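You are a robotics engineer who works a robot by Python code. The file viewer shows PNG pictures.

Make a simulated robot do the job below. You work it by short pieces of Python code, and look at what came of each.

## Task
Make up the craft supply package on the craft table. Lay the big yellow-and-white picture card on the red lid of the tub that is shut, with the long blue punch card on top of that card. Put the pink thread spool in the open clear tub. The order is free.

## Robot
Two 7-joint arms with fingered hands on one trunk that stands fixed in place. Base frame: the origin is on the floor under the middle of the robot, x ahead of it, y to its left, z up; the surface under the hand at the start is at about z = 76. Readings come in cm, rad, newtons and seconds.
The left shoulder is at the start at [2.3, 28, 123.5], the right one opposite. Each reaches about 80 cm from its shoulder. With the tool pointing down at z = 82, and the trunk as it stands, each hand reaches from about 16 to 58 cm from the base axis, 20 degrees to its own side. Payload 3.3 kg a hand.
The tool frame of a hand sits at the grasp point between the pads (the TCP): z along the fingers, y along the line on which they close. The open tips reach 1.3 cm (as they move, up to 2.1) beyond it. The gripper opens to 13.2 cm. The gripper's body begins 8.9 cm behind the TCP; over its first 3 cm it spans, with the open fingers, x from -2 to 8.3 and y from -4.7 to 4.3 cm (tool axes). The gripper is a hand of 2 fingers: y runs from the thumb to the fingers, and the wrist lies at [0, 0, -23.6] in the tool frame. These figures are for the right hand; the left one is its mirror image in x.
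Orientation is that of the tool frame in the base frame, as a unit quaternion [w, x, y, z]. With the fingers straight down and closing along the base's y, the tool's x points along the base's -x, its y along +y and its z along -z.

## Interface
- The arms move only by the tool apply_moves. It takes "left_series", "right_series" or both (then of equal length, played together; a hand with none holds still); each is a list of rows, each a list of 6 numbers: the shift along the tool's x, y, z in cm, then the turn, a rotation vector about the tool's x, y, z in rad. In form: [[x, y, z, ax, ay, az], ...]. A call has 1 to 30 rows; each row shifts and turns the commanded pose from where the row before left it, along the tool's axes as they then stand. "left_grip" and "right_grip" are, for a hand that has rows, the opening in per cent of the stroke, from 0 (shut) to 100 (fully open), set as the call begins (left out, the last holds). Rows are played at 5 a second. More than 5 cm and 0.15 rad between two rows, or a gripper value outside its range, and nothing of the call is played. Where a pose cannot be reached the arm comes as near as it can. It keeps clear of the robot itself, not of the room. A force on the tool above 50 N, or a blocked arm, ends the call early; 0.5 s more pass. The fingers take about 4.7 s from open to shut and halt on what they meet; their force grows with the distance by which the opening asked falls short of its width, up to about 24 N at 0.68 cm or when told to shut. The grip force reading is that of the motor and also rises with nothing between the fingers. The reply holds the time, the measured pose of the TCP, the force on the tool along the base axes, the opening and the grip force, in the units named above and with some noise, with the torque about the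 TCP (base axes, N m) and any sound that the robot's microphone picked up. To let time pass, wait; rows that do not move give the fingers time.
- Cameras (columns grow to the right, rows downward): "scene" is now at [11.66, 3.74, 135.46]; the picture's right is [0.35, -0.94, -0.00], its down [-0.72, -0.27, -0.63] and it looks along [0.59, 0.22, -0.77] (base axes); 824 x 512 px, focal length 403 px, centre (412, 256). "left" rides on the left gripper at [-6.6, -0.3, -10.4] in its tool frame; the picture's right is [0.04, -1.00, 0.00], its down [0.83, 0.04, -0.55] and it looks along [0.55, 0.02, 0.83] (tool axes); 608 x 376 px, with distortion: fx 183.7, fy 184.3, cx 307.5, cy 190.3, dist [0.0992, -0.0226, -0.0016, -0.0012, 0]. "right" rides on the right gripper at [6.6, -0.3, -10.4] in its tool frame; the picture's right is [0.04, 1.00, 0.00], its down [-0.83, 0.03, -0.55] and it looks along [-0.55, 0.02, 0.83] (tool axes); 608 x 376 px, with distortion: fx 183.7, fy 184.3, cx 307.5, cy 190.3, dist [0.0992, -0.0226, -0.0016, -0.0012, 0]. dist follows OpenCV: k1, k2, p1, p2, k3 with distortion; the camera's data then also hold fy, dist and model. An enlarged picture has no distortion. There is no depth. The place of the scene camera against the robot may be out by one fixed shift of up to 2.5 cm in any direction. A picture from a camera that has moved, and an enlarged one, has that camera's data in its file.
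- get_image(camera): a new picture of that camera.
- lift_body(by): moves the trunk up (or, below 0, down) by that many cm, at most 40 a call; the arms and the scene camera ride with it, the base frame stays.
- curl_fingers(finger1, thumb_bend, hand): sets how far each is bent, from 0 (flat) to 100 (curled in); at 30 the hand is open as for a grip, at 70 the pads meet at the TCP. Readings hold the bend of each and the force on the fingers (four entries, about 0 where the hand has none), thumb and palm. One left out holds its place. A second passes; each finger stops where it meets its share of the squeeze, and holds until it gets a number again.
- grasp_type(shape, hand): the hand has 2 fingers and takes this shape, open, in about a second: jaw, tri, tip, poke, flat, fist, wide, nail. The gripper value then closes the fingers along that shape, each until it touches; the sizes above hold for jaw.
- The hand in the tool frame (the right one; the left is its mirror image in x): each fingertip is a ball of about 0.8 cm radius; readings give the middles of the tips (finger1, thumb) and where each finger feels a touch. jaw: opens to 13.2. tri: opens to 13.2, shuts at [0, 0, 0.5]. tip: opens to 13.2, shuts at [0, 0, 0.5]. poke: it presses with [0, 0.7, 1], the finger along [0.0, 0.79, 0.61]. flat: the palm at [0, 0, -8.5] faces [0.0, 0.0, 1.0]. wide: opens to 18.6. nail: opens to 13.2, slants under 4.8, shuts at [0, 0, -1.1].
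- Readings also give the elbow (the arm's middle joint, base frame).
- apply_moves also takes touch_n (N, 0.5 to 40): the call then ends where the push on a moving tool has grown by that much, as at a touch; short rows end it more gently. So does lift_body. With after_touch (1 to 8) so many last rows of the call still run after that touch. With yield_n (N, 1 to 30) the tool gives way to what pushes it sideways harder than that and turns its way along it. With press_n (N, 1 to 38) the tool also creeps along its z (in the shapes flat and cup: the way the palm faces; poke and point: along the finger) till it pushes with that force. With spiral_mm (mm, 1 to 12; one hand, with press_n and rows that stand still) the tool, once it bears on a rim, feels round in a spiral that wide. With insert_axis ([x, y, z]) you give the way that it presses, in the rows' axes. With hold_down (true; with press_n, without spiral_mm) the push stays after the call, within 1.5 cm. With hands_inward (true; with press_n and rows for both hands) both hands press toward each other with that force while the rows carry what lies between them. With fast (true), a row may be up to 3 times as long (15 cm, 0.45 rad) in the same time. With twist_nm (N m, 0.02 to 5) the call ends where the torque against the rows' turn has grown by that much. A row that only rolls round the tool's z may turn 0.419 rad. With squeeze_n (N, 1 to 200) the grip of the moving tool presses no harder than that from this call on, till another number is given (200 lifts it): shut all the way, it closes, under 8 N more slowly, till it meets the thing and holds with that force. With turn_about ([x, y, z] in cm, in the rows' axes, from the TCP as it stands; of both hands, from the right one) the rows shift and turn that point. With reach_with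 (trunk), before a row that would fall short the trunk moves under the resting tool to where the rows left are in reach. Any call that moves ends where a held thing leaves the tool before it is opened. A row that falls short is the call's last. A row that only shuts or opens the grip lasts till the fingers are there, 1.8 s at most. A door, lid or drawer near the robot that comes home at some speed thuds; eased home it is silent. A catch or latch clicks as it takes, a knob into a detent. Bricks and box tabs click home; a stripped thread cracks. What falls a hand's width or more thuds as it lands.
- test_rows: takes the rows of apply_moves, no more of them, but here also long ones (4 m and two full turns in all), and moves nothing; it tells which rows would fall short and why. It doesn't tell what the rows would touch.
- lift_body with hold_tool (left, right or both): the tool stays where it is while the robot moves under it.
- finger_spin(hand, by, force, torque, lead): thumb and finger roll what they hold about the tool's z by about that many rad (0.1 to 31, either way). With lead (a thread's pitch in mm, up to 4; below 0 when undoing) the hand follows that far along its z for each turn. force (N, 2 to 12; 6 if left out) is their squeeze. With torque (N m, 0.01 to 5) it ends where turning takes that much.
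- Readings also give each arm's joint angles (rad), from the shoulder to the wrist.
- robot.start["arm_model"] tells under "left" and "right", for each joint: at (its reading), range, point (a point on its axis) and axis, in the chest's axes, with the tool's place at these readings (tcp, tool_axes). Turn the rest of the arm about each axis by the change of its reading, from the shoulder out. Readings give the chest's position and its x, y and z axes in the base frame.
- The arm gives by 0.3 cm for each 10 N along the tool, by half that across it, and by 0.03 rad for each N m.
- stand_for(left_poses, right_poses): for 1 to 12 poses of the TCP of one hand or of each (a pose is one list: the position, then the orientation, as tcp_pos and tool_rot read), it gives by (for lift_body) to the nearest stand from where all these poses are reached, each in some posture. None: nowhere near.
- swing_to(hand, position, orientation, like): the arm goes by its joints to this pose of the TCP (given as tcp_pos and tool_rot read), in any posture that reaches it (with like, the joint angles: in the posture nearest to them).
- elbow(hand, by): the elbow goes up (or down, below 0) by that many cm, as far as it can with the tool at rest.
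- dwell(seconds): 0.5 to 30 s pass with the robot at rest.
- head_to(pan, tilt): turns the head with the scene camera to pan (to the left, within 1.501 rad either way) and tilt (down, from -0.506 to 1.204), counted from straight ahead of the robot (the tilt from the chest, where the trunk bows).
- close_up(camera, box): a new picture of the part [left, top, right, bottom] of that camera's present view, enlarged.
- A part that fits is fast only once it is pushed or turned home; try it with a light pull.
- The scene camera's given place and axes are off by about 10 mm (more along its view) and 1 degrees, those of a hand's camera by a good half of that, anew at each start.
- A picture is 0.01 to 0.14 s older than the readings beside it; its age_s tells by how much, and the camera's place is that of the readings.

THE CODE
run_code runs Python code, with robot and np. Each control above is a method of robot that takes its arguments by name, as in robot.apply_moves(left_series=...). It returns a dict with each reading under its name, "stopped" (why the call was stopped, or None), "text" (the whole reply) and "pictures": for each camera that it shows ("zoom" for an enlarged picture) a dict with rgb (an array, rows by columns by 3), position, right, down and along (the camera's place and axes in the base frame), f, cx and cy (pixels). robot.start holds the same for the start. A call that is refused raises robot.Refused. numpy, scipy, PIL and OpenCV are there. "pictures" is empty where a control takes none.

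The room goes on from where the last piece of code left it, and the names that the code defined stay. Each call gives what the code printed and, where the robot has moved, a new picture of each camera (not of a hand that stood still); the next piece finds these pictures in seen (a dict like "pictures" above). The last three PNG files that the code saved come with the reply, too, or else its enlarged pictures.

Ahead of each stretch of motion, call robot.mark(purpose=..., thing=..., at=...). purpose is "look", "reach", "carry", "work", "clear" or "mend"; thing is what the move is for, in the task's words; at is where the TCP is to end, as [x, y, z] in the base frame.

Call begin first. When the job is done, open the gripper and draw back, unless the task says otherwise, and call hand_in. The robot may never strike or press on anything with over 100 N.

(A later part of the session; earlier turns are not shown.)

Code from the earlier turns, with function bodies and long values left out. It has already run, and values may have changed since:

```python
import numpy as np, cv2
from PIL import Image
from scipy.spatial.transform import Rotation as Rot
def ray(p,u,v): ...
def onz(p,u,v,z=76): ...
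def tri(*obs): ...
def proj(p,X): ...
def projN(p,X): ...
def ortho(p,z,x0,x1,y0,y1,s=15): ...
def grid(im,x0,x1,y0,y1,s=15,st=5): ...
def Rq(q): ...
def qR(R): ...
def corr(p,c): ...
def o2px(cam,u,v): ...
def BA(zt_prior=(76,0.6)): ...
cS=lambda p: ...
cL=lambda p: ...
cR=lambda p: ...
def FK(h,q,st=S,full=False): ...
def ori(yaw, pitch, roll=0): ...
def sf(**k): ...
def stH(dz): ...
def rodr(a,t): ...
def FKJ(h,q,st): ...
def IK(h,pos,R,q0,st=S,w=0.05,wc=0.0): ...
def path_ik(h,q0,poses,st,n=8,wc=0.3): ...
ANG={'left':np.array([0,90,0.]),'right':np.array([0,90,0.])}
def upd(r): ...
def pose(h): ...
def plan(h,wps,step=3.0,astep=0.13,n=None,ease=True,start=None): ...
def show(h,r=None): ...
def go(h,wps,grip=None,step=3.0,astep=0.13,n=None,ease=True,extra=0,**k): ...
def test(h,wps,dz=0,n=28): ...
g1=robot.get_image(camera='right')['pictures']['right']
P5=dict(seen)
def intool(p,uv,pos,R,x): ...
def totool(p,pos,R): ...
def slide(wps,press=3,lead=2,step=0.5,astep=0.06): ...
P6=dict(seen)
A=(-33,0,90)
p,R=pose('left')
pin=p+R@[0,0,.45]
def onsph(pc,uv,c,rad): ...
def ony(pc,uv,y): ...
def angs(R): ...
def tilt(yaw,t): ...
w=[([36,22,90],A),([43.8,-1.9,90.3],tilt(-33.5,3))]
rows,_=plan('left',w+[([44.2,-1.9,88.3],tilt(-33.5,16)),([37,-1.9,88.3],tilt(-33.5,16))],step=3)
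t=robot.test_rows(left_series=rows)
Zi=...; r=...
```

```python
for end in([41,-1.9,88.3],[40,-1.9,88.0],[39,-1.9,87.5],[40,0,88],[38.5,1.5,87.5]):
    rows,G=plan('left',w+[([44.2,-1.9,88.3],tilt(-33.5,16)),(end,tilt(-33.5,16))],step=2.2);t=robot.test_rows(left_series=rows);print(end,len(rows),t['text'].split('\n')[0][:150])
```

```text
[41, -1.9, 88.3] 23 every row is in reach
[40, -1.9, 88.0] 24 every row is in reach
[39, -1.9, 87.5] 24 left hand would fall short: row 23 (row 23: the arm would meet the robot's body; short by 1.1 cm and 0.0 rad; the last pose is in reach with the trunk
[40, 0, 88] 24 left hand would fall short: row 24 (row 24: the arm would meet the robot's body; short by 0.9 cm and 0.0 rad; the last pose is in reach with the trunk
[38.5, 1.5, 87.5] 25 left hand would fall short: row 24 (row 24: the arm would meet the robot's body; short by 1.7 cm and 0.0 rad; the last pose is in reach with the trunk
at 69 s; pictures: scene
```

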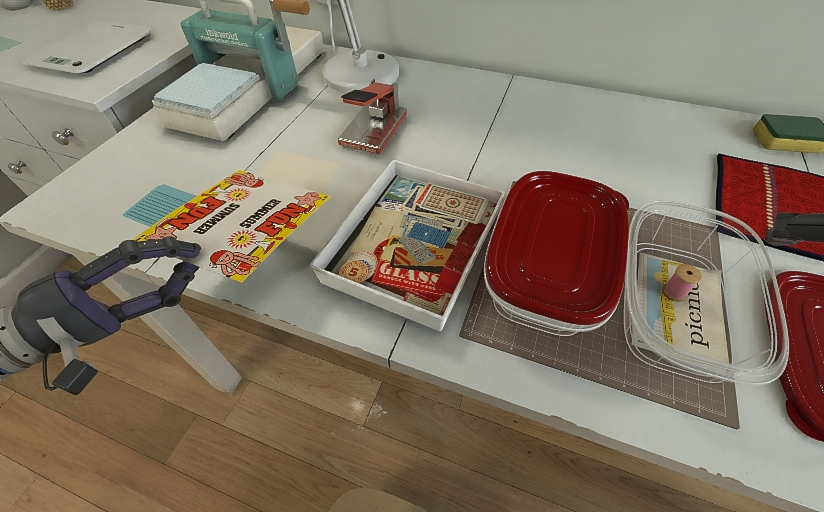

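```python
robot.mark(purpose='carry',thing='big yellow-and-white picture card',at=[44.2,-1.9,88.3])
r=go('left',w,step=2.2)
Zi=robot.close_up(camera='scene',box=[400,140,700,340])['pictures']['zoom']
Zr=robot.close_up(camera='right',box=[0,10,320,280])['pictures']['zoom']
```

```text
left t 74.6 stopped None pos [43.77 -1.86 90.17] rot err [ 0.44 -0.2   0.42] F [-0.5, -0.1, 0.1] open 0.0 grip 5.1 [4.4, 0.0, 0.1, 0.0, 4.4, 0.1]
  tips [array([44.22, -2.16, 90.76]), array([44.06, -2.06, 89.55])] [[-0.02, 0.61, 0.51], [0.0, -0.6, 0.38]] q [-0.084, -0.141, -0.564, 2.133, -0.026, -0.56, -0.164] elb [1.62, 22.36, 80.61] chest [1.65, -0.07, 109.55]
at 75 s; pictures: scene, left, 149_zoom.png, 150_zoom.png
```

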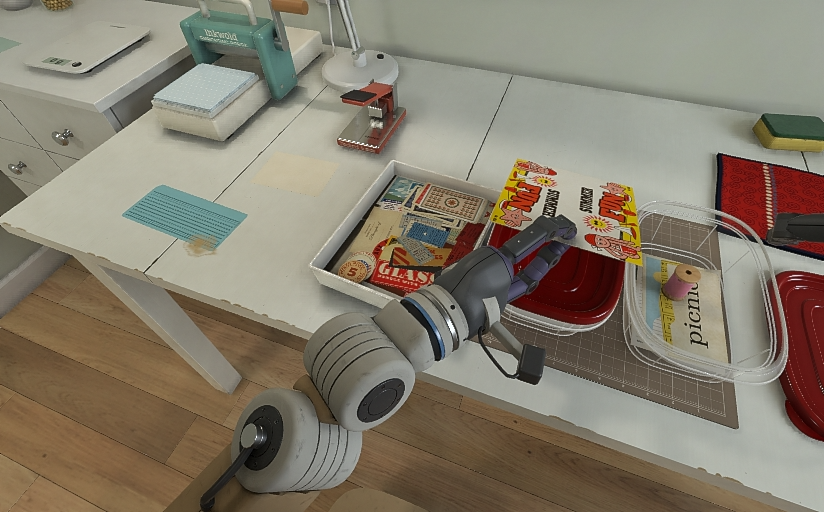

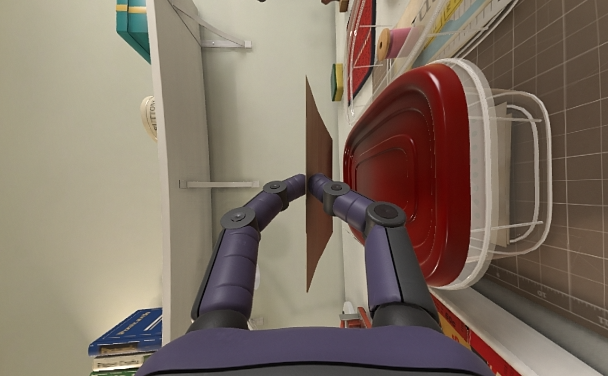

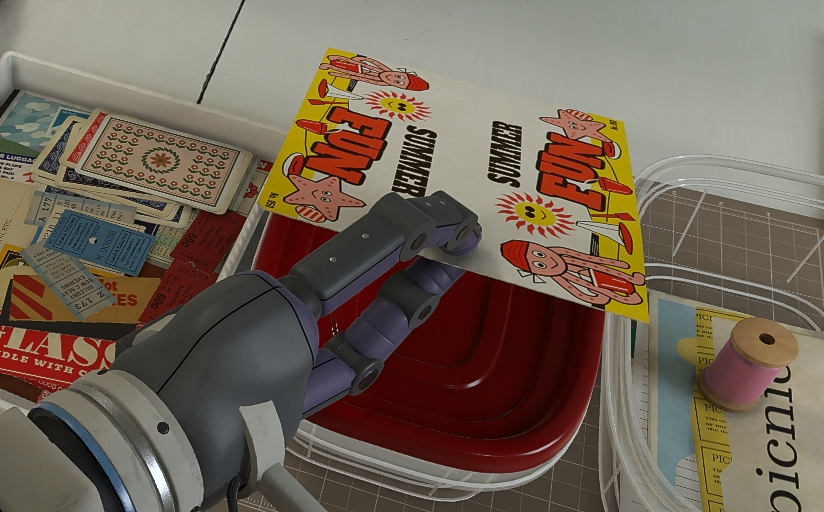

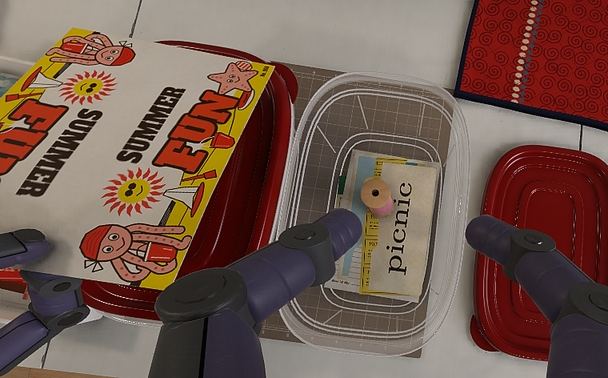

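```python
P7=dict(seen)
print('far left',tri((cS(Zi),329,47),(cR(Zr),64,25)),'far right',tri((cS(Zi),624,121),(cR(Zr),274,66)),'near right',tri((cS(Zi),649,324),(cL(P7['left']),306,74)),'near left',tri((cS(Zi),257,208),(cL(P7['left']),307,293)))
def redmask(p,seed):
    im=p['rgb'].astype(float);m=((im[...,0]>1.9*im[...,1]+5)&(im[...,0]>1.9*im[...,2]+5)).astype(np.uint8)
    return m
def rim(c,z,a=11.85,b=7.8,n=3.6,N=200):
    t=np.linspace(0,2*np.pi,N);x=a*np.sign(np.cos(t))*abs(np.cos(t))**(2/n);y=b*np.sign(np.sin(t))*abs(np.sin(t))**(2/n)
    s,co=np.sin(c[2]),np.cos(c[2]);return np.stack([c[0]+co*x-s*y,c[1]+s*x+co*y,0*x+z],1)
ims=[grid(ortho(p,83.2,35,67,-14,10,18),35,67,-14,10,18,st=2) for p in(cR(g1),cS(P6['scene']),cL(P5['left']),cL(P7['left']))]
Image.fromarray(np.hstack(ims)).save('o.png')
```

```text
far left (array([59.92,  5.24, 86.6 ]), [0.17, 0.17]) far right (array([59.8 , -9.6 , 85.82]), [0.06, 0.06]) near right (array([42.48, -9.31, 90.34]), [0.04, 0.04]) near left (array([43.14,  5.34, 90.8 ]), [0.21, 0.21])
at 75 s; pictures: o.png
```

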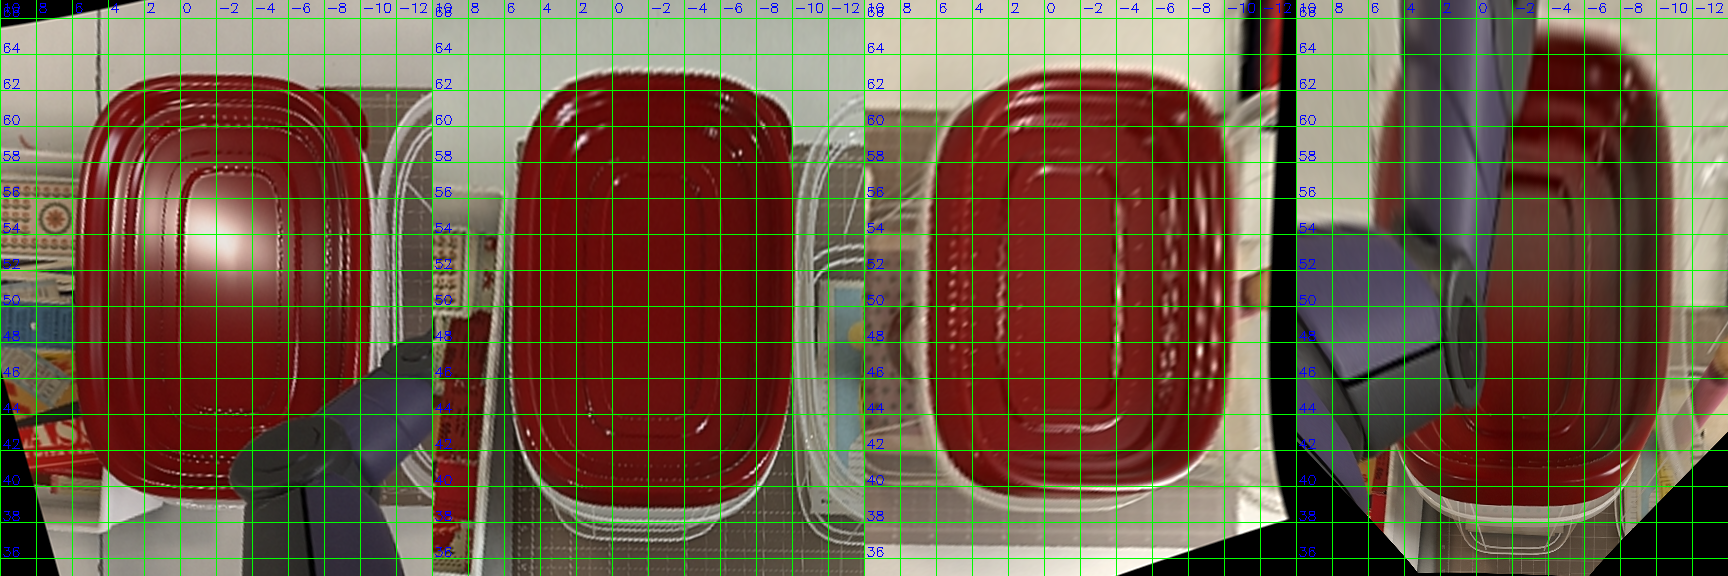

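```python
B=tilt(-33.2,16)
r=go('left',[([44.1,-1.85,88.6],B)],step=0.6,astep=0.04,touch_n=3)
Zi=robot.close_up(camera='scene',box=[400,140,700,340])['pictures']['zoom']
Zj=robot.close_up(camera='left',box=[200,50,540,300])['pictures']['zoom']
Zr=robot.close_up(camera='right',box=[0,10,320,280])['pictures']['zoom']
```

```text
left t 76.7 stopped None pos [44.11 -1.8  88.57] rot err [-0.18  0.29 -0.42] F [0.6, -1.0, 0.4] open 0.0 grip 4.6 [4.3, 0.0, 0.1, 0.1, 4.4, 0.0]
  tips [array([44.68, -2.1 , 89.04]), array([44.25, -2.01, 87.91])] [[-0.02, 0.61, 0.51], [0.0, -0.6, 0.38]] q [0.024, -0.124, -0.599, 2.168, 0.035, -0.866, 0.012] elb [4.29, 22.35, 80.91] chest [1.67, -0.06, 109.55]
at 77 s; pictures: scene, left, 153_zoom.png, 154_zoom.png, 155_zoom.png
```

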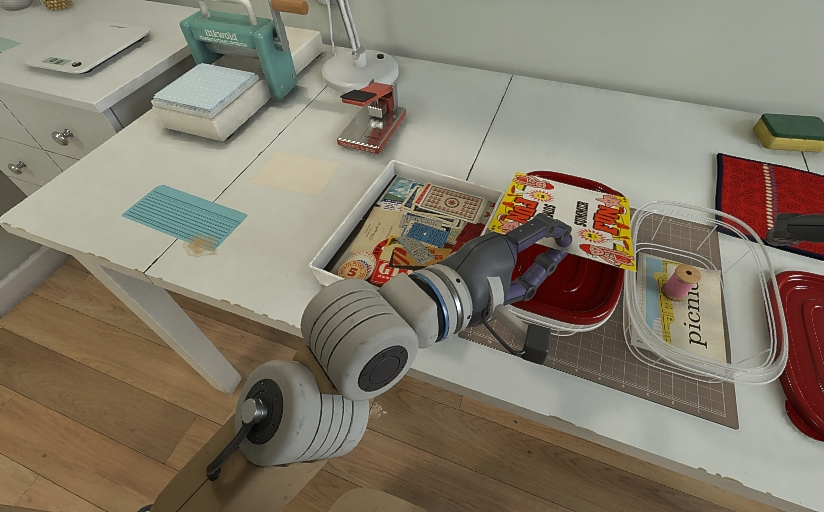

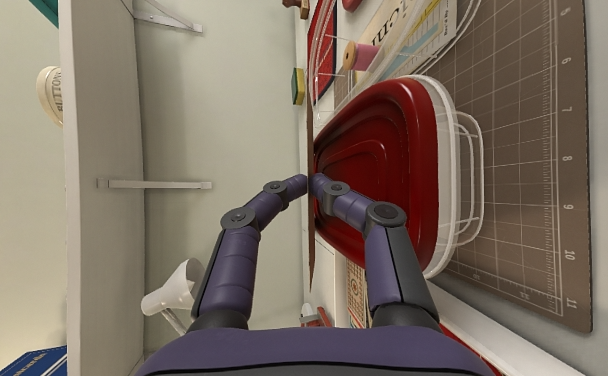

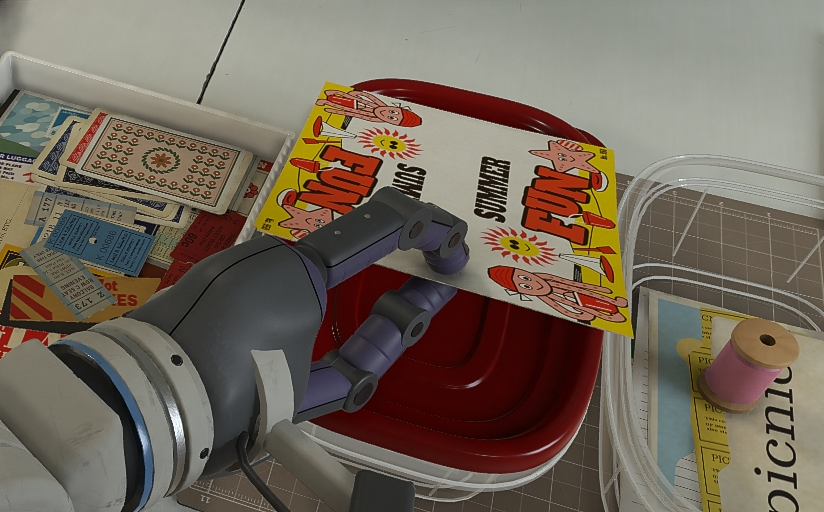

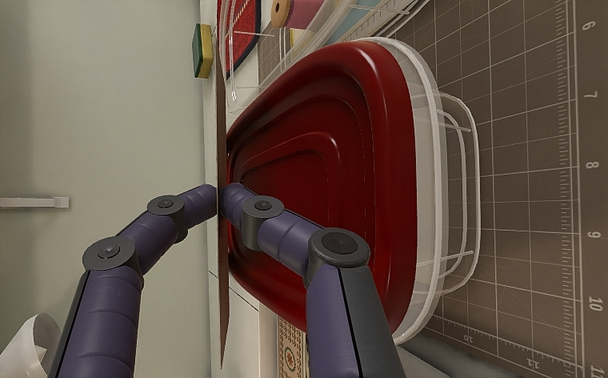

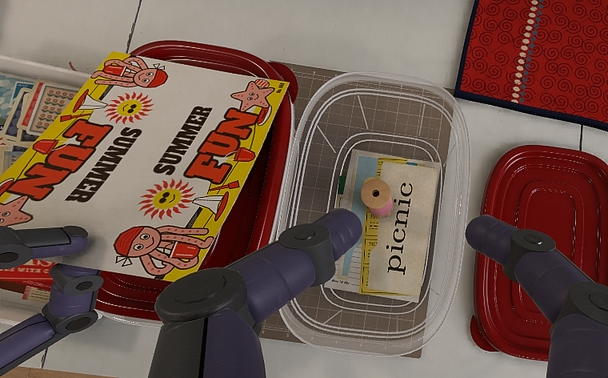

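```python
print('far left',tri((cS(Zi),326,81),(cR(Zr),112,52)),'far right',tri((cS(Zi),613,149),(cR(Zr),289,82)))
p,R=pose('left')
rows=[list(map(float,R.T@[-3.6,0,0.1]))+[0,0,0]]
t=robot.test_rows(left_series=rows);print(t['text'])
robot.mark(purpose='clear',thing='big yellow-and-white picture card',at=(p+[-3.6,0,0.1]).tolist())
r=upd(robot.apply_moves(left_series=[[0]*6],left_grip=11));show('left',r)
r=upd(robot.apply_moves(left_series=rows));show('left',r);print(r['text'][-200:])
Zi=robot.close_up(camera='scene',box=[400,140,700,340])['pictures']['zoom']
Zr=robot.close_up(camera='right',box=[0,10,320,280])['pictures']['zoom']
```

```text
far left (array([60.46,  5.01, 83.83]), [0.05, 0.05]) far right (array([60.05, -9.82, 83.81]), [0.07, 0.07])
every row is in reach
left fingertips at the last pose, as now bent (base frame): [[41.0, -2.2, 89.2], [40.6, -2.1, 88.0]]
left t 77.7 stopped None pos [44.1  -1.82 88.55] rot err [ 0.01  0.29 -0.38] F [0.8, -0.1, 0.3] open 1.41 grip 0.1 [0.0, 0.0, 0.0, 0.0, 0.0, 0.0]
  tips [array([44.95, -2.14, 89.89]), array([44.05, -2.06, 86.86])] [[-0.02, 1.53, 0.54], [0.03, -1.64, 0.49]] q [0.023, -0.124, -0.599, 2.166, 0.037, -0.864, 0.01] elb [4.29, 22.35, 80.91] chest [1.67, -0.06, 109.55]
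left t 79.9 stopped None pos [40.43 -1.76 88.71] rot err [-0.32  0.22 -0.4 ] F [-0.1, -0.1, -0.3] open 1.48 grip 0.1 [0.1, 0.0, 0.1, 0.1, 0.0, 0.0]
  tips [array([41.28, -2.07, 90.06]), array([40.25, -2.03, 87.13])] [[-0.02, 1.53, 0.54], [-0.07, -1.57, 0.37]] q [0.384, 0.236, -1.253, 2.26, 0.806, -0.897, 0.051] elb [13.47, 32.22, 82.44] chest [1.68, -0.03, 109.56]
]
trunk travel left (down, up): [-37.8, 38.3]
chest position: [1.68, -0.03, 109.56]
chest axes: [[0.9979, 0.0001, -0.0653], [0.0, 1.0, 0.0007], [0.0653, -0.0007, 0.9979]]
head pan, tilt: [0.356, 0.88]
at 80 s; pictures: scene, left, 160_zoom.png, 161_zoom.png
```

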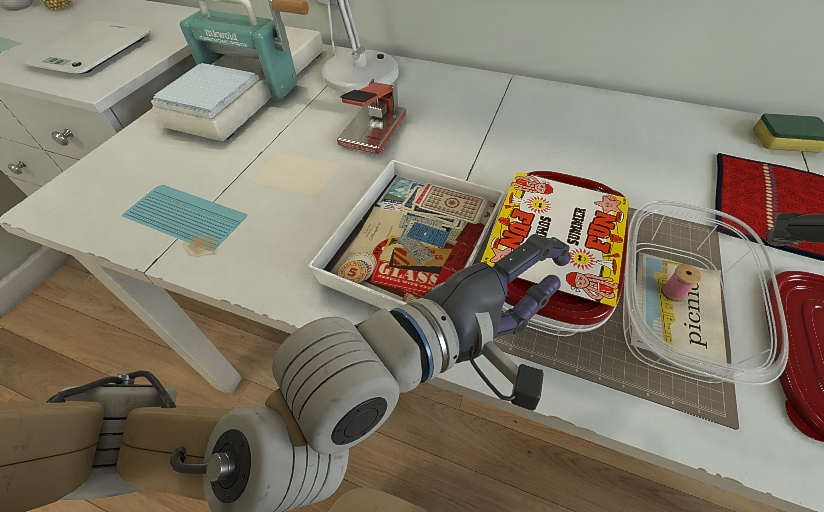

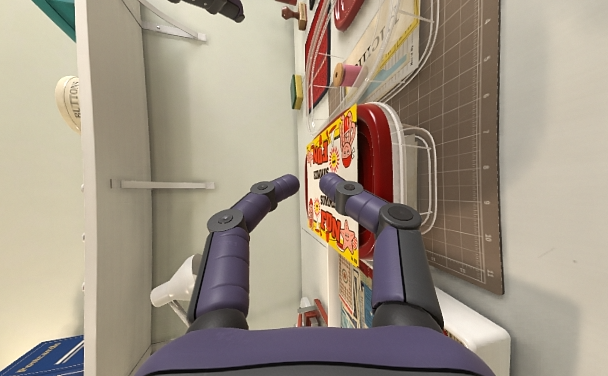

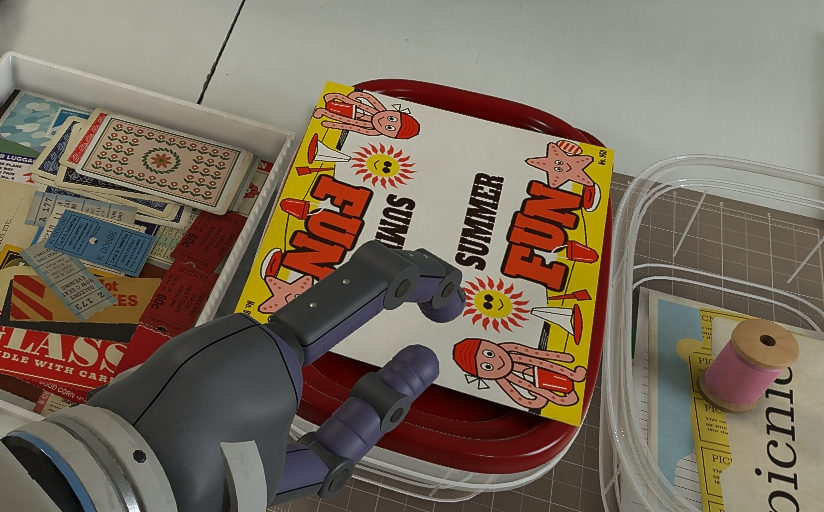

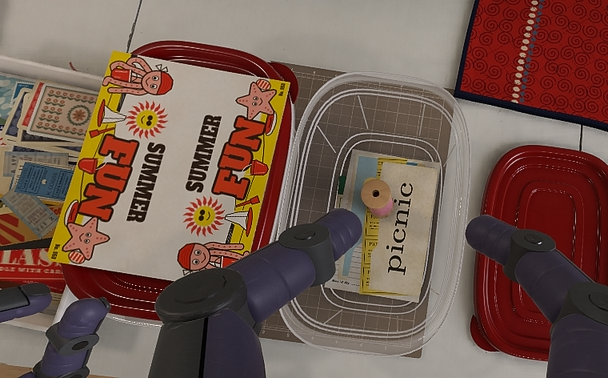

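```python
print('pic',tri((cS(Zi),328,81),(cR(Zr),112,52)),tri((cS(Zi),614,150),(cR(Zr),289,82)),onz(cS(Zi),579,426,83.8),onz(cR(Zr),47,261,83.8))
Zb0=robot.close_up(camera='scene',box=[90,160,290,290])['pictures']['zoom']
def bluefit(p,z=76,box=(22,55,30,72)):
    s=20;im=ortho(p,z,*box,s).astype(int);m=((im[...,2]-im[...,0]>28)&(im[...,1]-im[...,0]>25)&(im[...,1]>70)).astype(np.uint8)
    m=cv2.morphologyEx(m,cv2.MORPH_CLOSE,np.ones((7,7),np.uint8));m=cv2.morphologyEx(m,cv2.MORPH_OPEN,np.ones((5,5),np.uint8))
    v,u=np.nonzero(m);pts=np.stack([box[1]-v/s,box[3]-u/s],1).astype(np.float32);rc=cv2.minAreaRect(pts);print('blue',np.round(rc[0],2),np.round(rc[1],2),round(rc[2],1),cv2.boxPoints(rc).round(2).tolist());return rc
rc=bluefit(cS(Zb0))
A=(-4,21,0.3);T=np.array([45.5,51.7,78.2])-0.5*ori(*A)[:,2]
w=[([41,12,90],(-28,15,80)),([42,32,89],(-16,19,35)),([44,48,83],(-6,21,3)),(T,A)]
rows,G=plan('left',w,step=3)
for i,g in enumerate(G):
    o=min(13.2,1.5+2.8*0.2*(i+2))/2+.8;R=ori(*g[3:]);print(i,g[:3]+R@[0,o,.5],g[:3]+R@[0,-o,.5])
test('left',w+[(T-[0,0,1.4],A),([38,53,77],(-50,18,0))],n=30)
```

```text
pic (array([60.4 ,  4.92, 83.93]), [0.05, 0.05]) (array([60.  , -9.84, 83.85]), [0.09, 0.09]) [42.18 -9.17 83.8 ] [42.81  5.55 83.8 ]
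blue [42.67 52.35] [18.6   8.14] 86.3 [[38.02000045776367, 43.33000183105469], [46.13999938964844, 42.810001373291016], [47.33000183105469, 61.369998931884766], [39.209999084472656, 61.88999938964844]]
0 [41.46 -0.87 90.8 ] [40.29 -0.87 86.74]
1 [41.65  1.47 91.39] [40.3   1.45 86.8 ]
2 [41.86  4.41 92.  ] [40.33  4.35 86.89]
3 [42.09  7.37 92.53] [40.36  7.26 86.89]
4 [42.33 10.34 92.93] [40.38 10.16 86.77]
5 [42.59 13.35 93.19] [40.39 13.03 86.53]
6 [42.93 16.55 93.34] [40.32 15.73 86.27]
7 [43.31 19.91 93.37] [40.19 18.2  86.05]
8 [43.66 23.02 93.3 ] [40.07 20.23 85.88]
9 [43.98 25.96 93.13] [39.98 21.99 85.78]
10 [44.25 28.88 92.86] [39.95 23.65 85.75]
11 [44.47 31.89 92.47] [40.   25.35 85.77]
12 [44.66 35.19 91.96] [40.16 27.32 85.83]
13 [44.82 38.75 91.23] [40.47 29.59 85.8 ]
14 [44.94 42.24 90.13] [40.9  31.82 85.58]
15 [45.02 45.61 88.73] [41.44 34.03 85.19]
16 [45.08 48.83 87.1 ] [42.08 36.24 84.61]
17 [45.16 51.87 85.31] [42.77 38.43 83.8 ]
18 [45.32 54.72 83.43] [43.49 40.55 82.66]
19 [45.6  57.11 81.23] [44.18 42.38 80.9 ]
20 [45.87 58.46 79.24] [44.71 43.71 79.12]
21 [46.03 59.08 78.24] [44.97 44.32 78.16]
left hand would fall short: row 2, 3, 4, 5, 6 (row 2: the arm would meet the robot's body; short by 1.7 cm and 0.017 rad; another posture of the arm reaches the last pose; with reach_with the robot looks for a place from which the rows are in reach)
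left fingertips at the last pose, as now bent (base frame): [[39.3, 53.5, 77.0], [36.9, 51.6, 77.0]]
at 80 s; pictures: scene, 163_zoom.png
```

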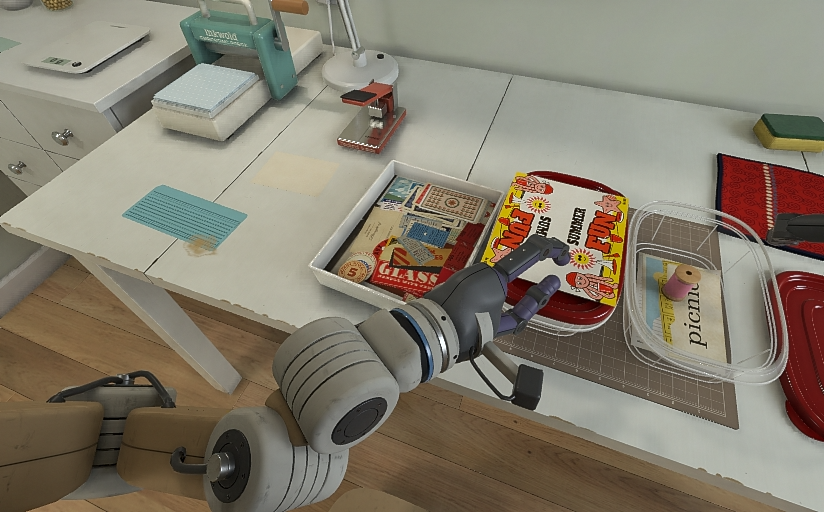

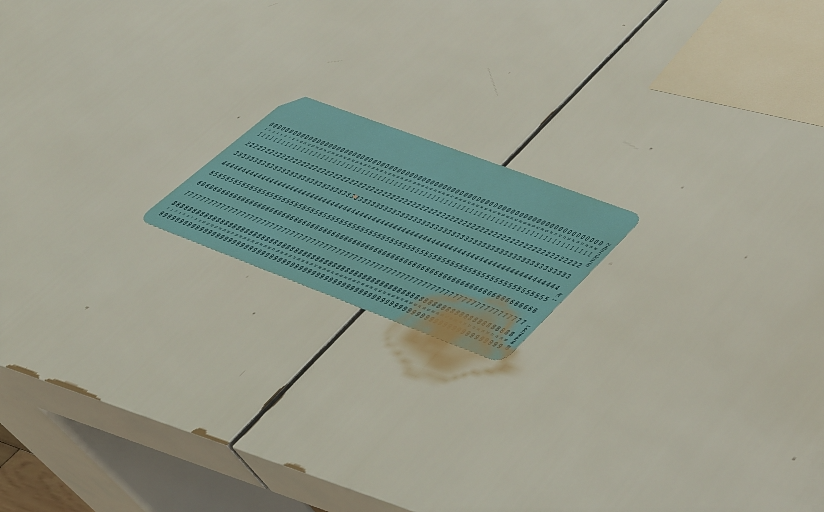

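```python
T=np.array([45.4,52.1,78.2])-0.5*ori(*A)[:,2]
w=[([42,12,90.5],(-37,13,80)),([43.5,32,89],(-22,18,35)),([44.5,48,83],(-7,21,3)),(T,A)]
rows,G=plan('left',w,step=3);t=robot.test_rows(left_series=rows);print(t['text'])
if 'every row is in reach' in t['text']:
    robot.mark(purpose='reach',thing='long blue punch card',at=[T[0],T[1],77.0])
    r=go('left',w,grip=100,step=3)
    Zi=robot.close_up(camera='scene',box=[40,150,300,330])['pictures']['zoom'];bluefit(cS(Zi))
```

```text
every row is in reach
left fingertips at the last pose, as now bent (base frame): [[45.4, 53.5, 78.4], [45.1, 50.4, 78.4]]
left t 85.4 stopped None pos [44.98 52.16 78.43] rot err [ 0.16  0.03 -0.18] F [0.0, -0.7, -0.1] open 13.21 grip 0.1 [0.0, 0.0, 0.1, 0.0, 0.0, 0.0]
  tips [array([45.99, 59.54, 78.3 ]), array([44.85, 44.66, 78.23])] [[0.01, 7.43, 0.49], [-0.02, -7.49, 0.45]] q [0.412, 1.531, -1.346, 1.782, 0.635, -0.129, 2.953] elb [4.9, 56.79, 106.17] chest [1.67, 0.08, 109.54]
blue [42.69 52.37] [18.5   8.05] 86.1 [[38.040000915527344, 43.41999816894531], [46.06999969482422, 42.869998931884766], [47.34000015258789, 61.31999969482422], [39.310001373291016, 61.869998931884766]]
at 85 s; pictures: scene, left, 168_zoom.png
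```

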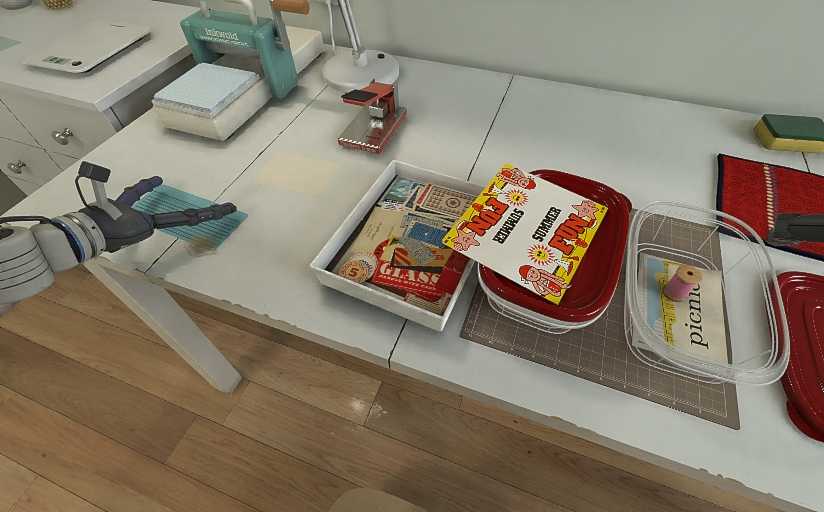

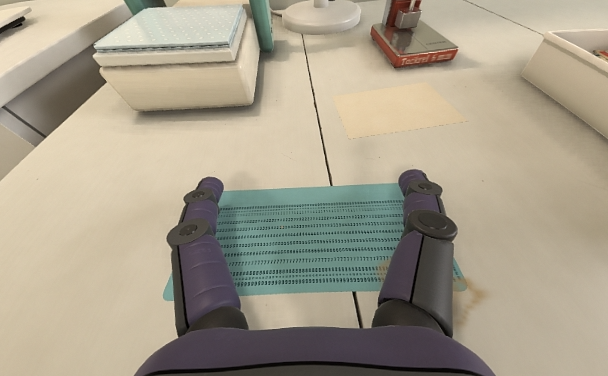

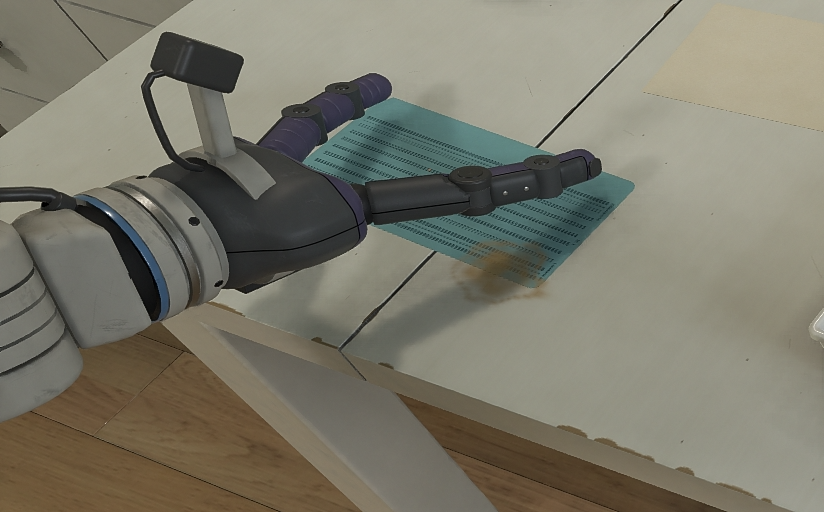

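```python
P8=dict(seen);print(r['text'][-300:])
Zi=robot.close_up(camera='scene',box=[400,140,700,340])['pictures']['zoom']
Zr=robot.close_up(camera='right',box=[0,0,320,280])['pictures']['zoom']
ims=[grid(ortho(p,83.7,35,67,-14,16,18),35,67,-14,16,18,st=2) for p in(cR(Zr),cS(Zi),cS(P6['scene']))]
Image.fromarray(np.hstack(ims)).save('o.png');Image.fromarray(Zi['rgb']).save('a.png');Image.fromarray(Zr['rgb']).save('b.png')
```

```text
21]
right_elbow: [24.22, -42.26, 124.21]
left joints allow a turn about the tool's z of: [5.934, 0.0]
trunk travel left (down, up): [-37.8, 38.3]
chest position: [1.67, 0.08, 109.54]
chest axes: [[0.9979, -0.0001, -0.0651], [0.0, 1.0, -0.0013], [0.0651, 0.0013, 0.9979]]
head pan, tilt: [0.356, 0.88]
at 85 s; pictures: o.png, a.png, b.png
```

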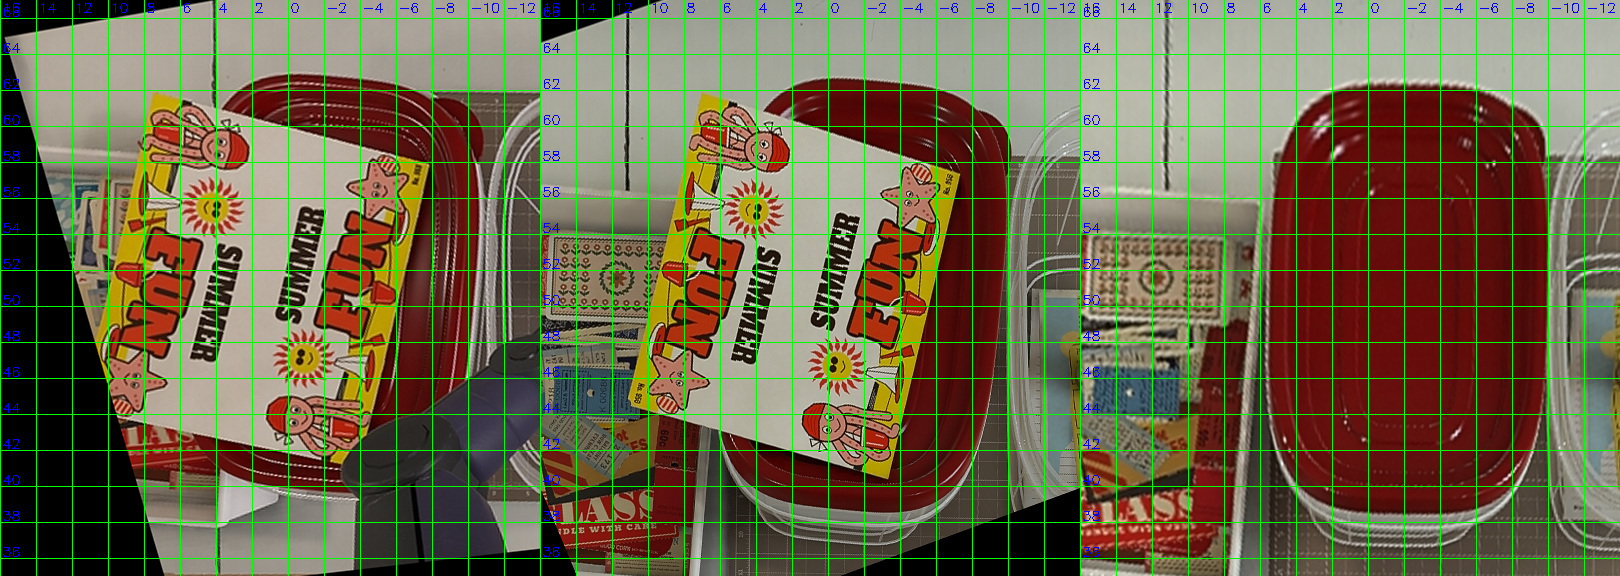

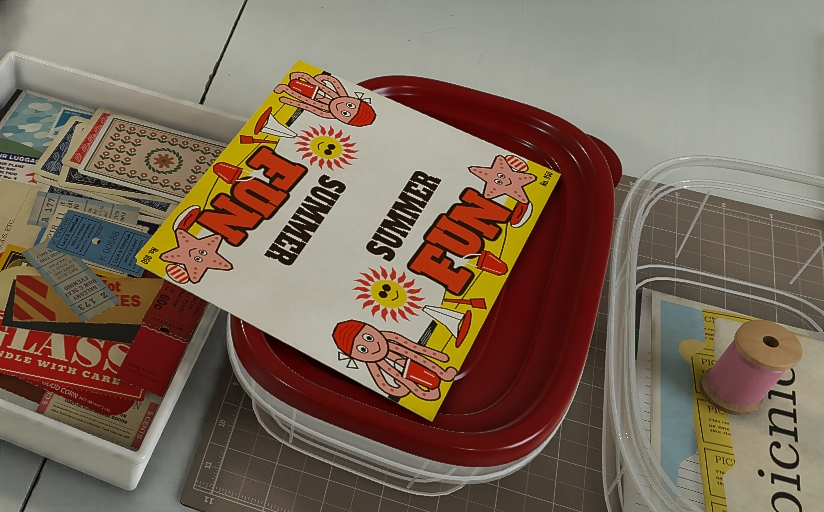

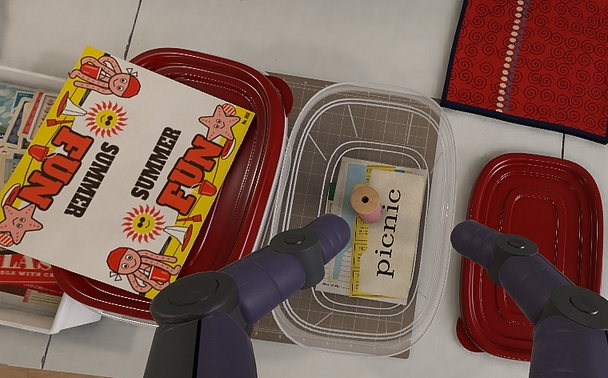

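```python
print('fl',tri((cS(Zi),299,59),(cR(Zr),86,45)),'fr',tri((cS(Zi),562,172),(cR(Zr),255,112)))
p,R=pose('left')
rows,_=plan('left',[([45.05,52.2,76.9],A),([42,52.5,76.9],(-18,20,0.3)),([37,53,76.9],(-45,16,0.3))],step=1);print(robot.test_rows(left_series=rows)['text'])
r=go('left',[([45.05,52.2,76.5],A)],step=0.2,ease=False,touch_n=1.5)
print(r.get('left_touch'))
```

```text
fl (array([61.52,  6.96, 84.08]), [0.06, 0.06]) fr (array([58.25, -7.51, 83.14]), [0.06, 0.06])
every row is in reach
left fingertips at the last pose, as now bent (base frame): [[42.4, 57.7, 76.9], [31.9, 47.2, 76.8]]
left t 88.0 stopped stopped in row 10 (left hand): the force on the tool changed by as much as was asked; the commanded pose now lies on the row's line, as far along as the tool got pos [44.97 52.13 76.92] rot err [-0.07 -0.12  0.36] F [0.1, -0.6, 0.7] open 13.1 grip 0.1 [0.1, 0.0, 0.0, 0.0, 0.9, 0.1]
  tips [array([45.91, 59.52, 76.76]), array([44.79, 44.62, 76.79])] [[0.01, 7.43, 0.49], [-0.02, -7.51, 0.33]] q [0.398, 1.487, -1.349, 1.737, 0.653, -0.127, 2.95] elb [5.68, 56.9, 104.64] chest [1.66, 0.06, 109.54]
[None, [0.68, -7.42, 0.75]]
at 88 s; pictures: scene, left
```

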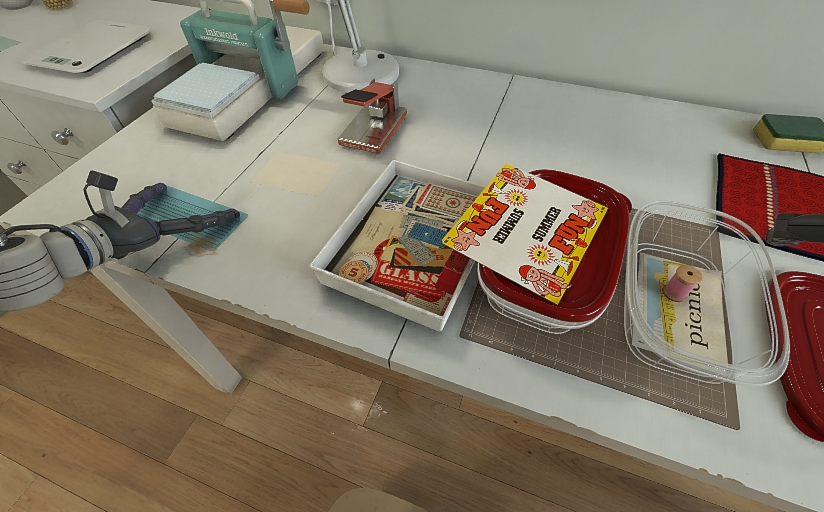

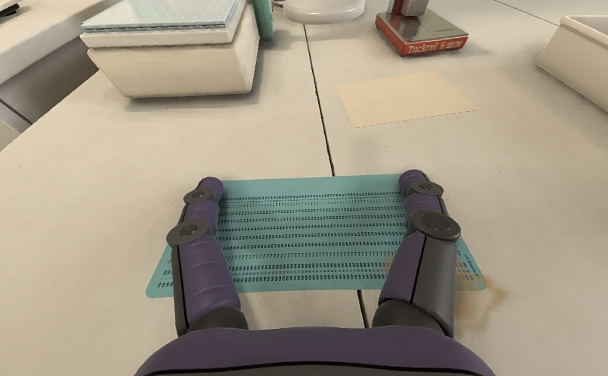

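```python
robot.mark(purpose='work',thing='long blue punch card',at=[37,53,76.9])
A=(-19,19,0.3)
r=slide([([41.5,52.4],A)],press=1.5,lead=1,step=0.7,astep=0.05)
Zi=robot.close_up(camera='scene',box=[40,150,300,330])['pictures']['zoom'];bluefit(cS(Zi));bluefit(cL(robot.get_image(camera='left')['pictures']['left']))
```

```text
left t 90.0 stopped None pos [41.51 52.37 76.89] rot err [-0.05  0.13  0.15] F [0.5, -0.8, 1.9] open 13.1 grip 0.1 [0.4, 0.0, 0.0, 0.0, 1.4, 0.0]
  tips [array([44.36, 59.25, 76.75]), array([39.37, 45.16, 76.77])] [[0.01, 7.43, 0.49], [-0.02, -7.51, 0.33]] q [0.328, 1.51, -1.393, 1.522, 0.771, 0.309, 3.007] elb [5.05, 56.93, 105.18] chest [1.66, 0.08, 109.54]
[[0.69, 7.34, 0.82], [0.73, -7.55, 0.65]] [-0.11, 0.01, 0.02]
blue [40.14 52.86] [18.28  8.1 ] 73.3 [[33.63999938964844, 45.2599983215332], [41.400001525878906, 42.939998626708984], [46.650001525878906, 60.45000076293945], [38.88999938964844, 62.779998779296875]]
blue [43.33 55.61] [6.04 2.67] 24.9 [[40.029998779296875, 55.54999923706055], [41.150001525878906, 53.130001068115234], [46.630001068115234, 55.66999816894531], [45.5099983215332, 58.09000015258789]]
at 90 s; pictures: scene, left, 176_zoom.png
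```

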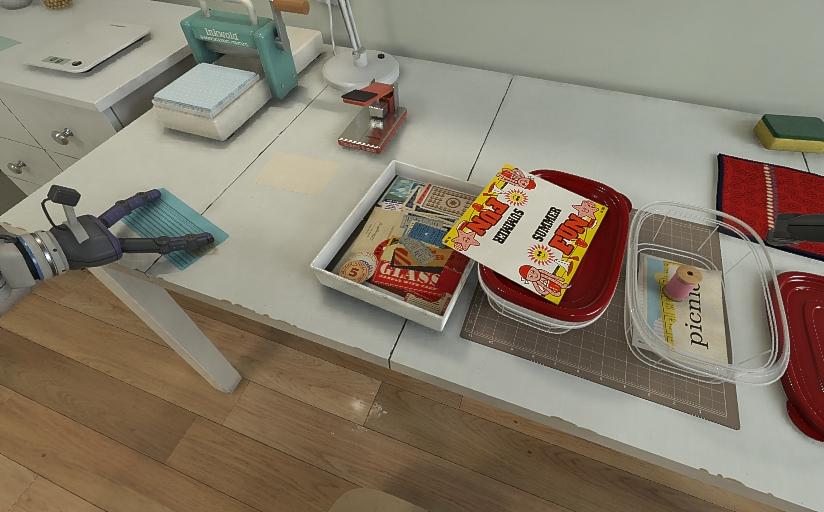

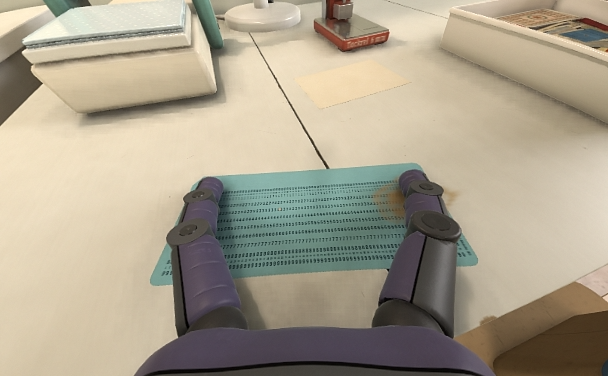

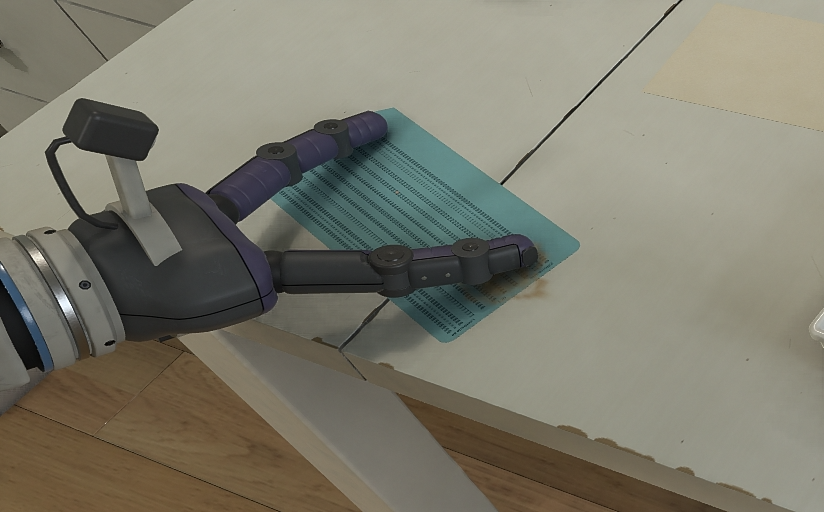

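```python
A=(-55,19,0.3);T=np.array([32.15,50.7,0])-ori(*A)@[0,-7.5,0.35];p,R=pose('left');T[2]=p[2]
Am=(-37,19,0.3);Tm=np.array([44.36,59.25,0])-ori(*Am)@[0,7.43,0.49];Tm[2]=p[2]
rows,_=plan('left',[(Tm,Am),(T,A)],step=0.7,astep=0.06);t=robot.test_rows(left_series=rows);print(T,t['text'],len(rows))
if 'every row is in reach' in t['text']:
    robot.mark(purpose='work',thing='long blue punch card',at=T.tolist())
    r=slide([(Tm,Am),(T,A)],press=1.5,lead=0,step=0.7,astep=0.06)
    Zi=robot.close_up(camera='scene',box=[40,150,300,330])['pictures']['zoom'];bluefit(cS(Zi))
```

```text
[38.11 55.26 76.89] every row is in reach
left fingertips at the last pose, as now bent (base frame): [[44.4, 59.1, 76.8], [32.1, 50.7, 76.7]] 13
left t 93.2 stopped None pos [38.21 55.44 76.9 ] rot err [ 0.15 -0.11  0.09] F [0.4, -0.2, 2.2] open 13.09 grip 0.1 [0.0, 0.0, 0.0, 0.0, 2.0, 0.1]
  tips [array([44.56, 59.32, 76.79]), array([32.24, 50.87, 76.75])] [[0.01, 7.43, 0.49], [-0.02, -7.51, 0.33]] q [0.695, 1.052, -1.276, 0.243, 0.175, 1.724, 2.667] elb [14.03, 52.12, 96.53] chest [1.68, 0.09, 109.54]
[None, [0.67, -7.54, 0.75]] [-0.07, 0.12, 0.03]
blue [38.   54.74] [18.12  8.11] 54.2 [[29.399999618530273, 49.77000045776367], [35.97999954223633, 45.02000045776367], [46.59000015258789, 59.70000076293945], [40.0099983215332, 64.45999908447266]]
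at 93 s; pictures: scene, left, 181_zoom.png
```

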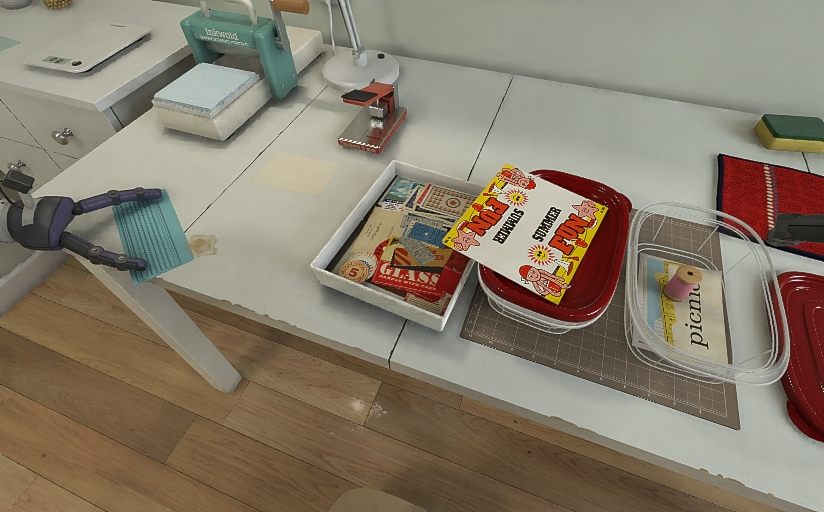

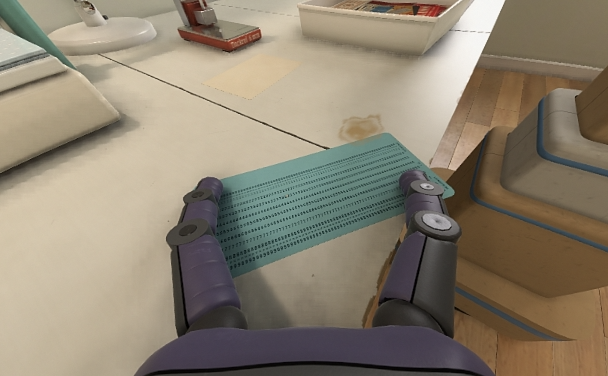

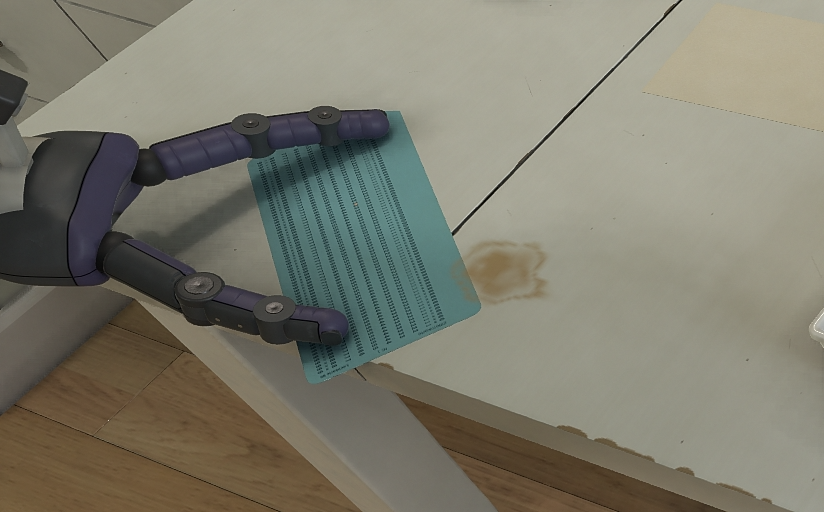

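```python
p,R=pose('left');A=(-55,19,-1.7);T=p+[-4.4,-3.4,0.17]
ax=(R.T@[0,0,-1]).tolist()
r1,_=plan('left',[(p+[0,0,0.17],A)],n=2,ease=False)
r2,_=plan('left',[(T,A)],step=0.8,start=(p+[0,0,0.17],np.array(A,float)))
t=robot.test_rows(left_series=r1+r2);print(t['text'])
if 'every row is in reach' in t['text']:
    robot.mark(purpose='work',thing='long blue punch card',at=T.tolist())
    r=upd(robot.apply_moves(left_series=r1+r2,press_n=1.2,insert_axis=ax));ANG['left']=np.array(A,float);show('left',r);print(r.get('left_touch'))
    Zi=robot.close_up(camera='scene',box=[40,170,300,350])['pictures']['zoom'];bluefit(cS(Zi))
```

```text
every row is in reach
left fingertips at the last pose, as now bent (base frame): [[40.0, 55.8, 76.7], [27.7, 47.2, 77.2]]
left t 95.8 stopped None pos [33.77 51.91 77.17] rot err [-0.06  0.17 -0.08] F [-0.1, 0.1, 0.8] open 13.15 grip 0.0 [0.6, 0.1, 0.1, 0.0, 0.0, 0.0]
  tips [array([39.93, 55.72, 76.8 ]), array([28.05, 47.22, 77.26])] [[-0.02, 7.24, 0.49], [-0.03, -7.38, 0.52]] q [0.087, 1.358, -0.881, 0.958, 0.461, 1.353, 2.845] elb [5.3, 55.97, 101.34] chest [1.65, 0.11, 109.54]
[[0.77, 7.32, 0.8], None]
blue [34.92 52.3 ] [18.5   8.11] 55.3 [[26.31999969482422, 47.0], [32.9900016784668, 42.380001068115234], [43.52000045776367, 57.59000015258789], [36.849998474121094, 62.209999084472656]]
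at 96 s; pictures: scene, left, 185_zoom.png
```

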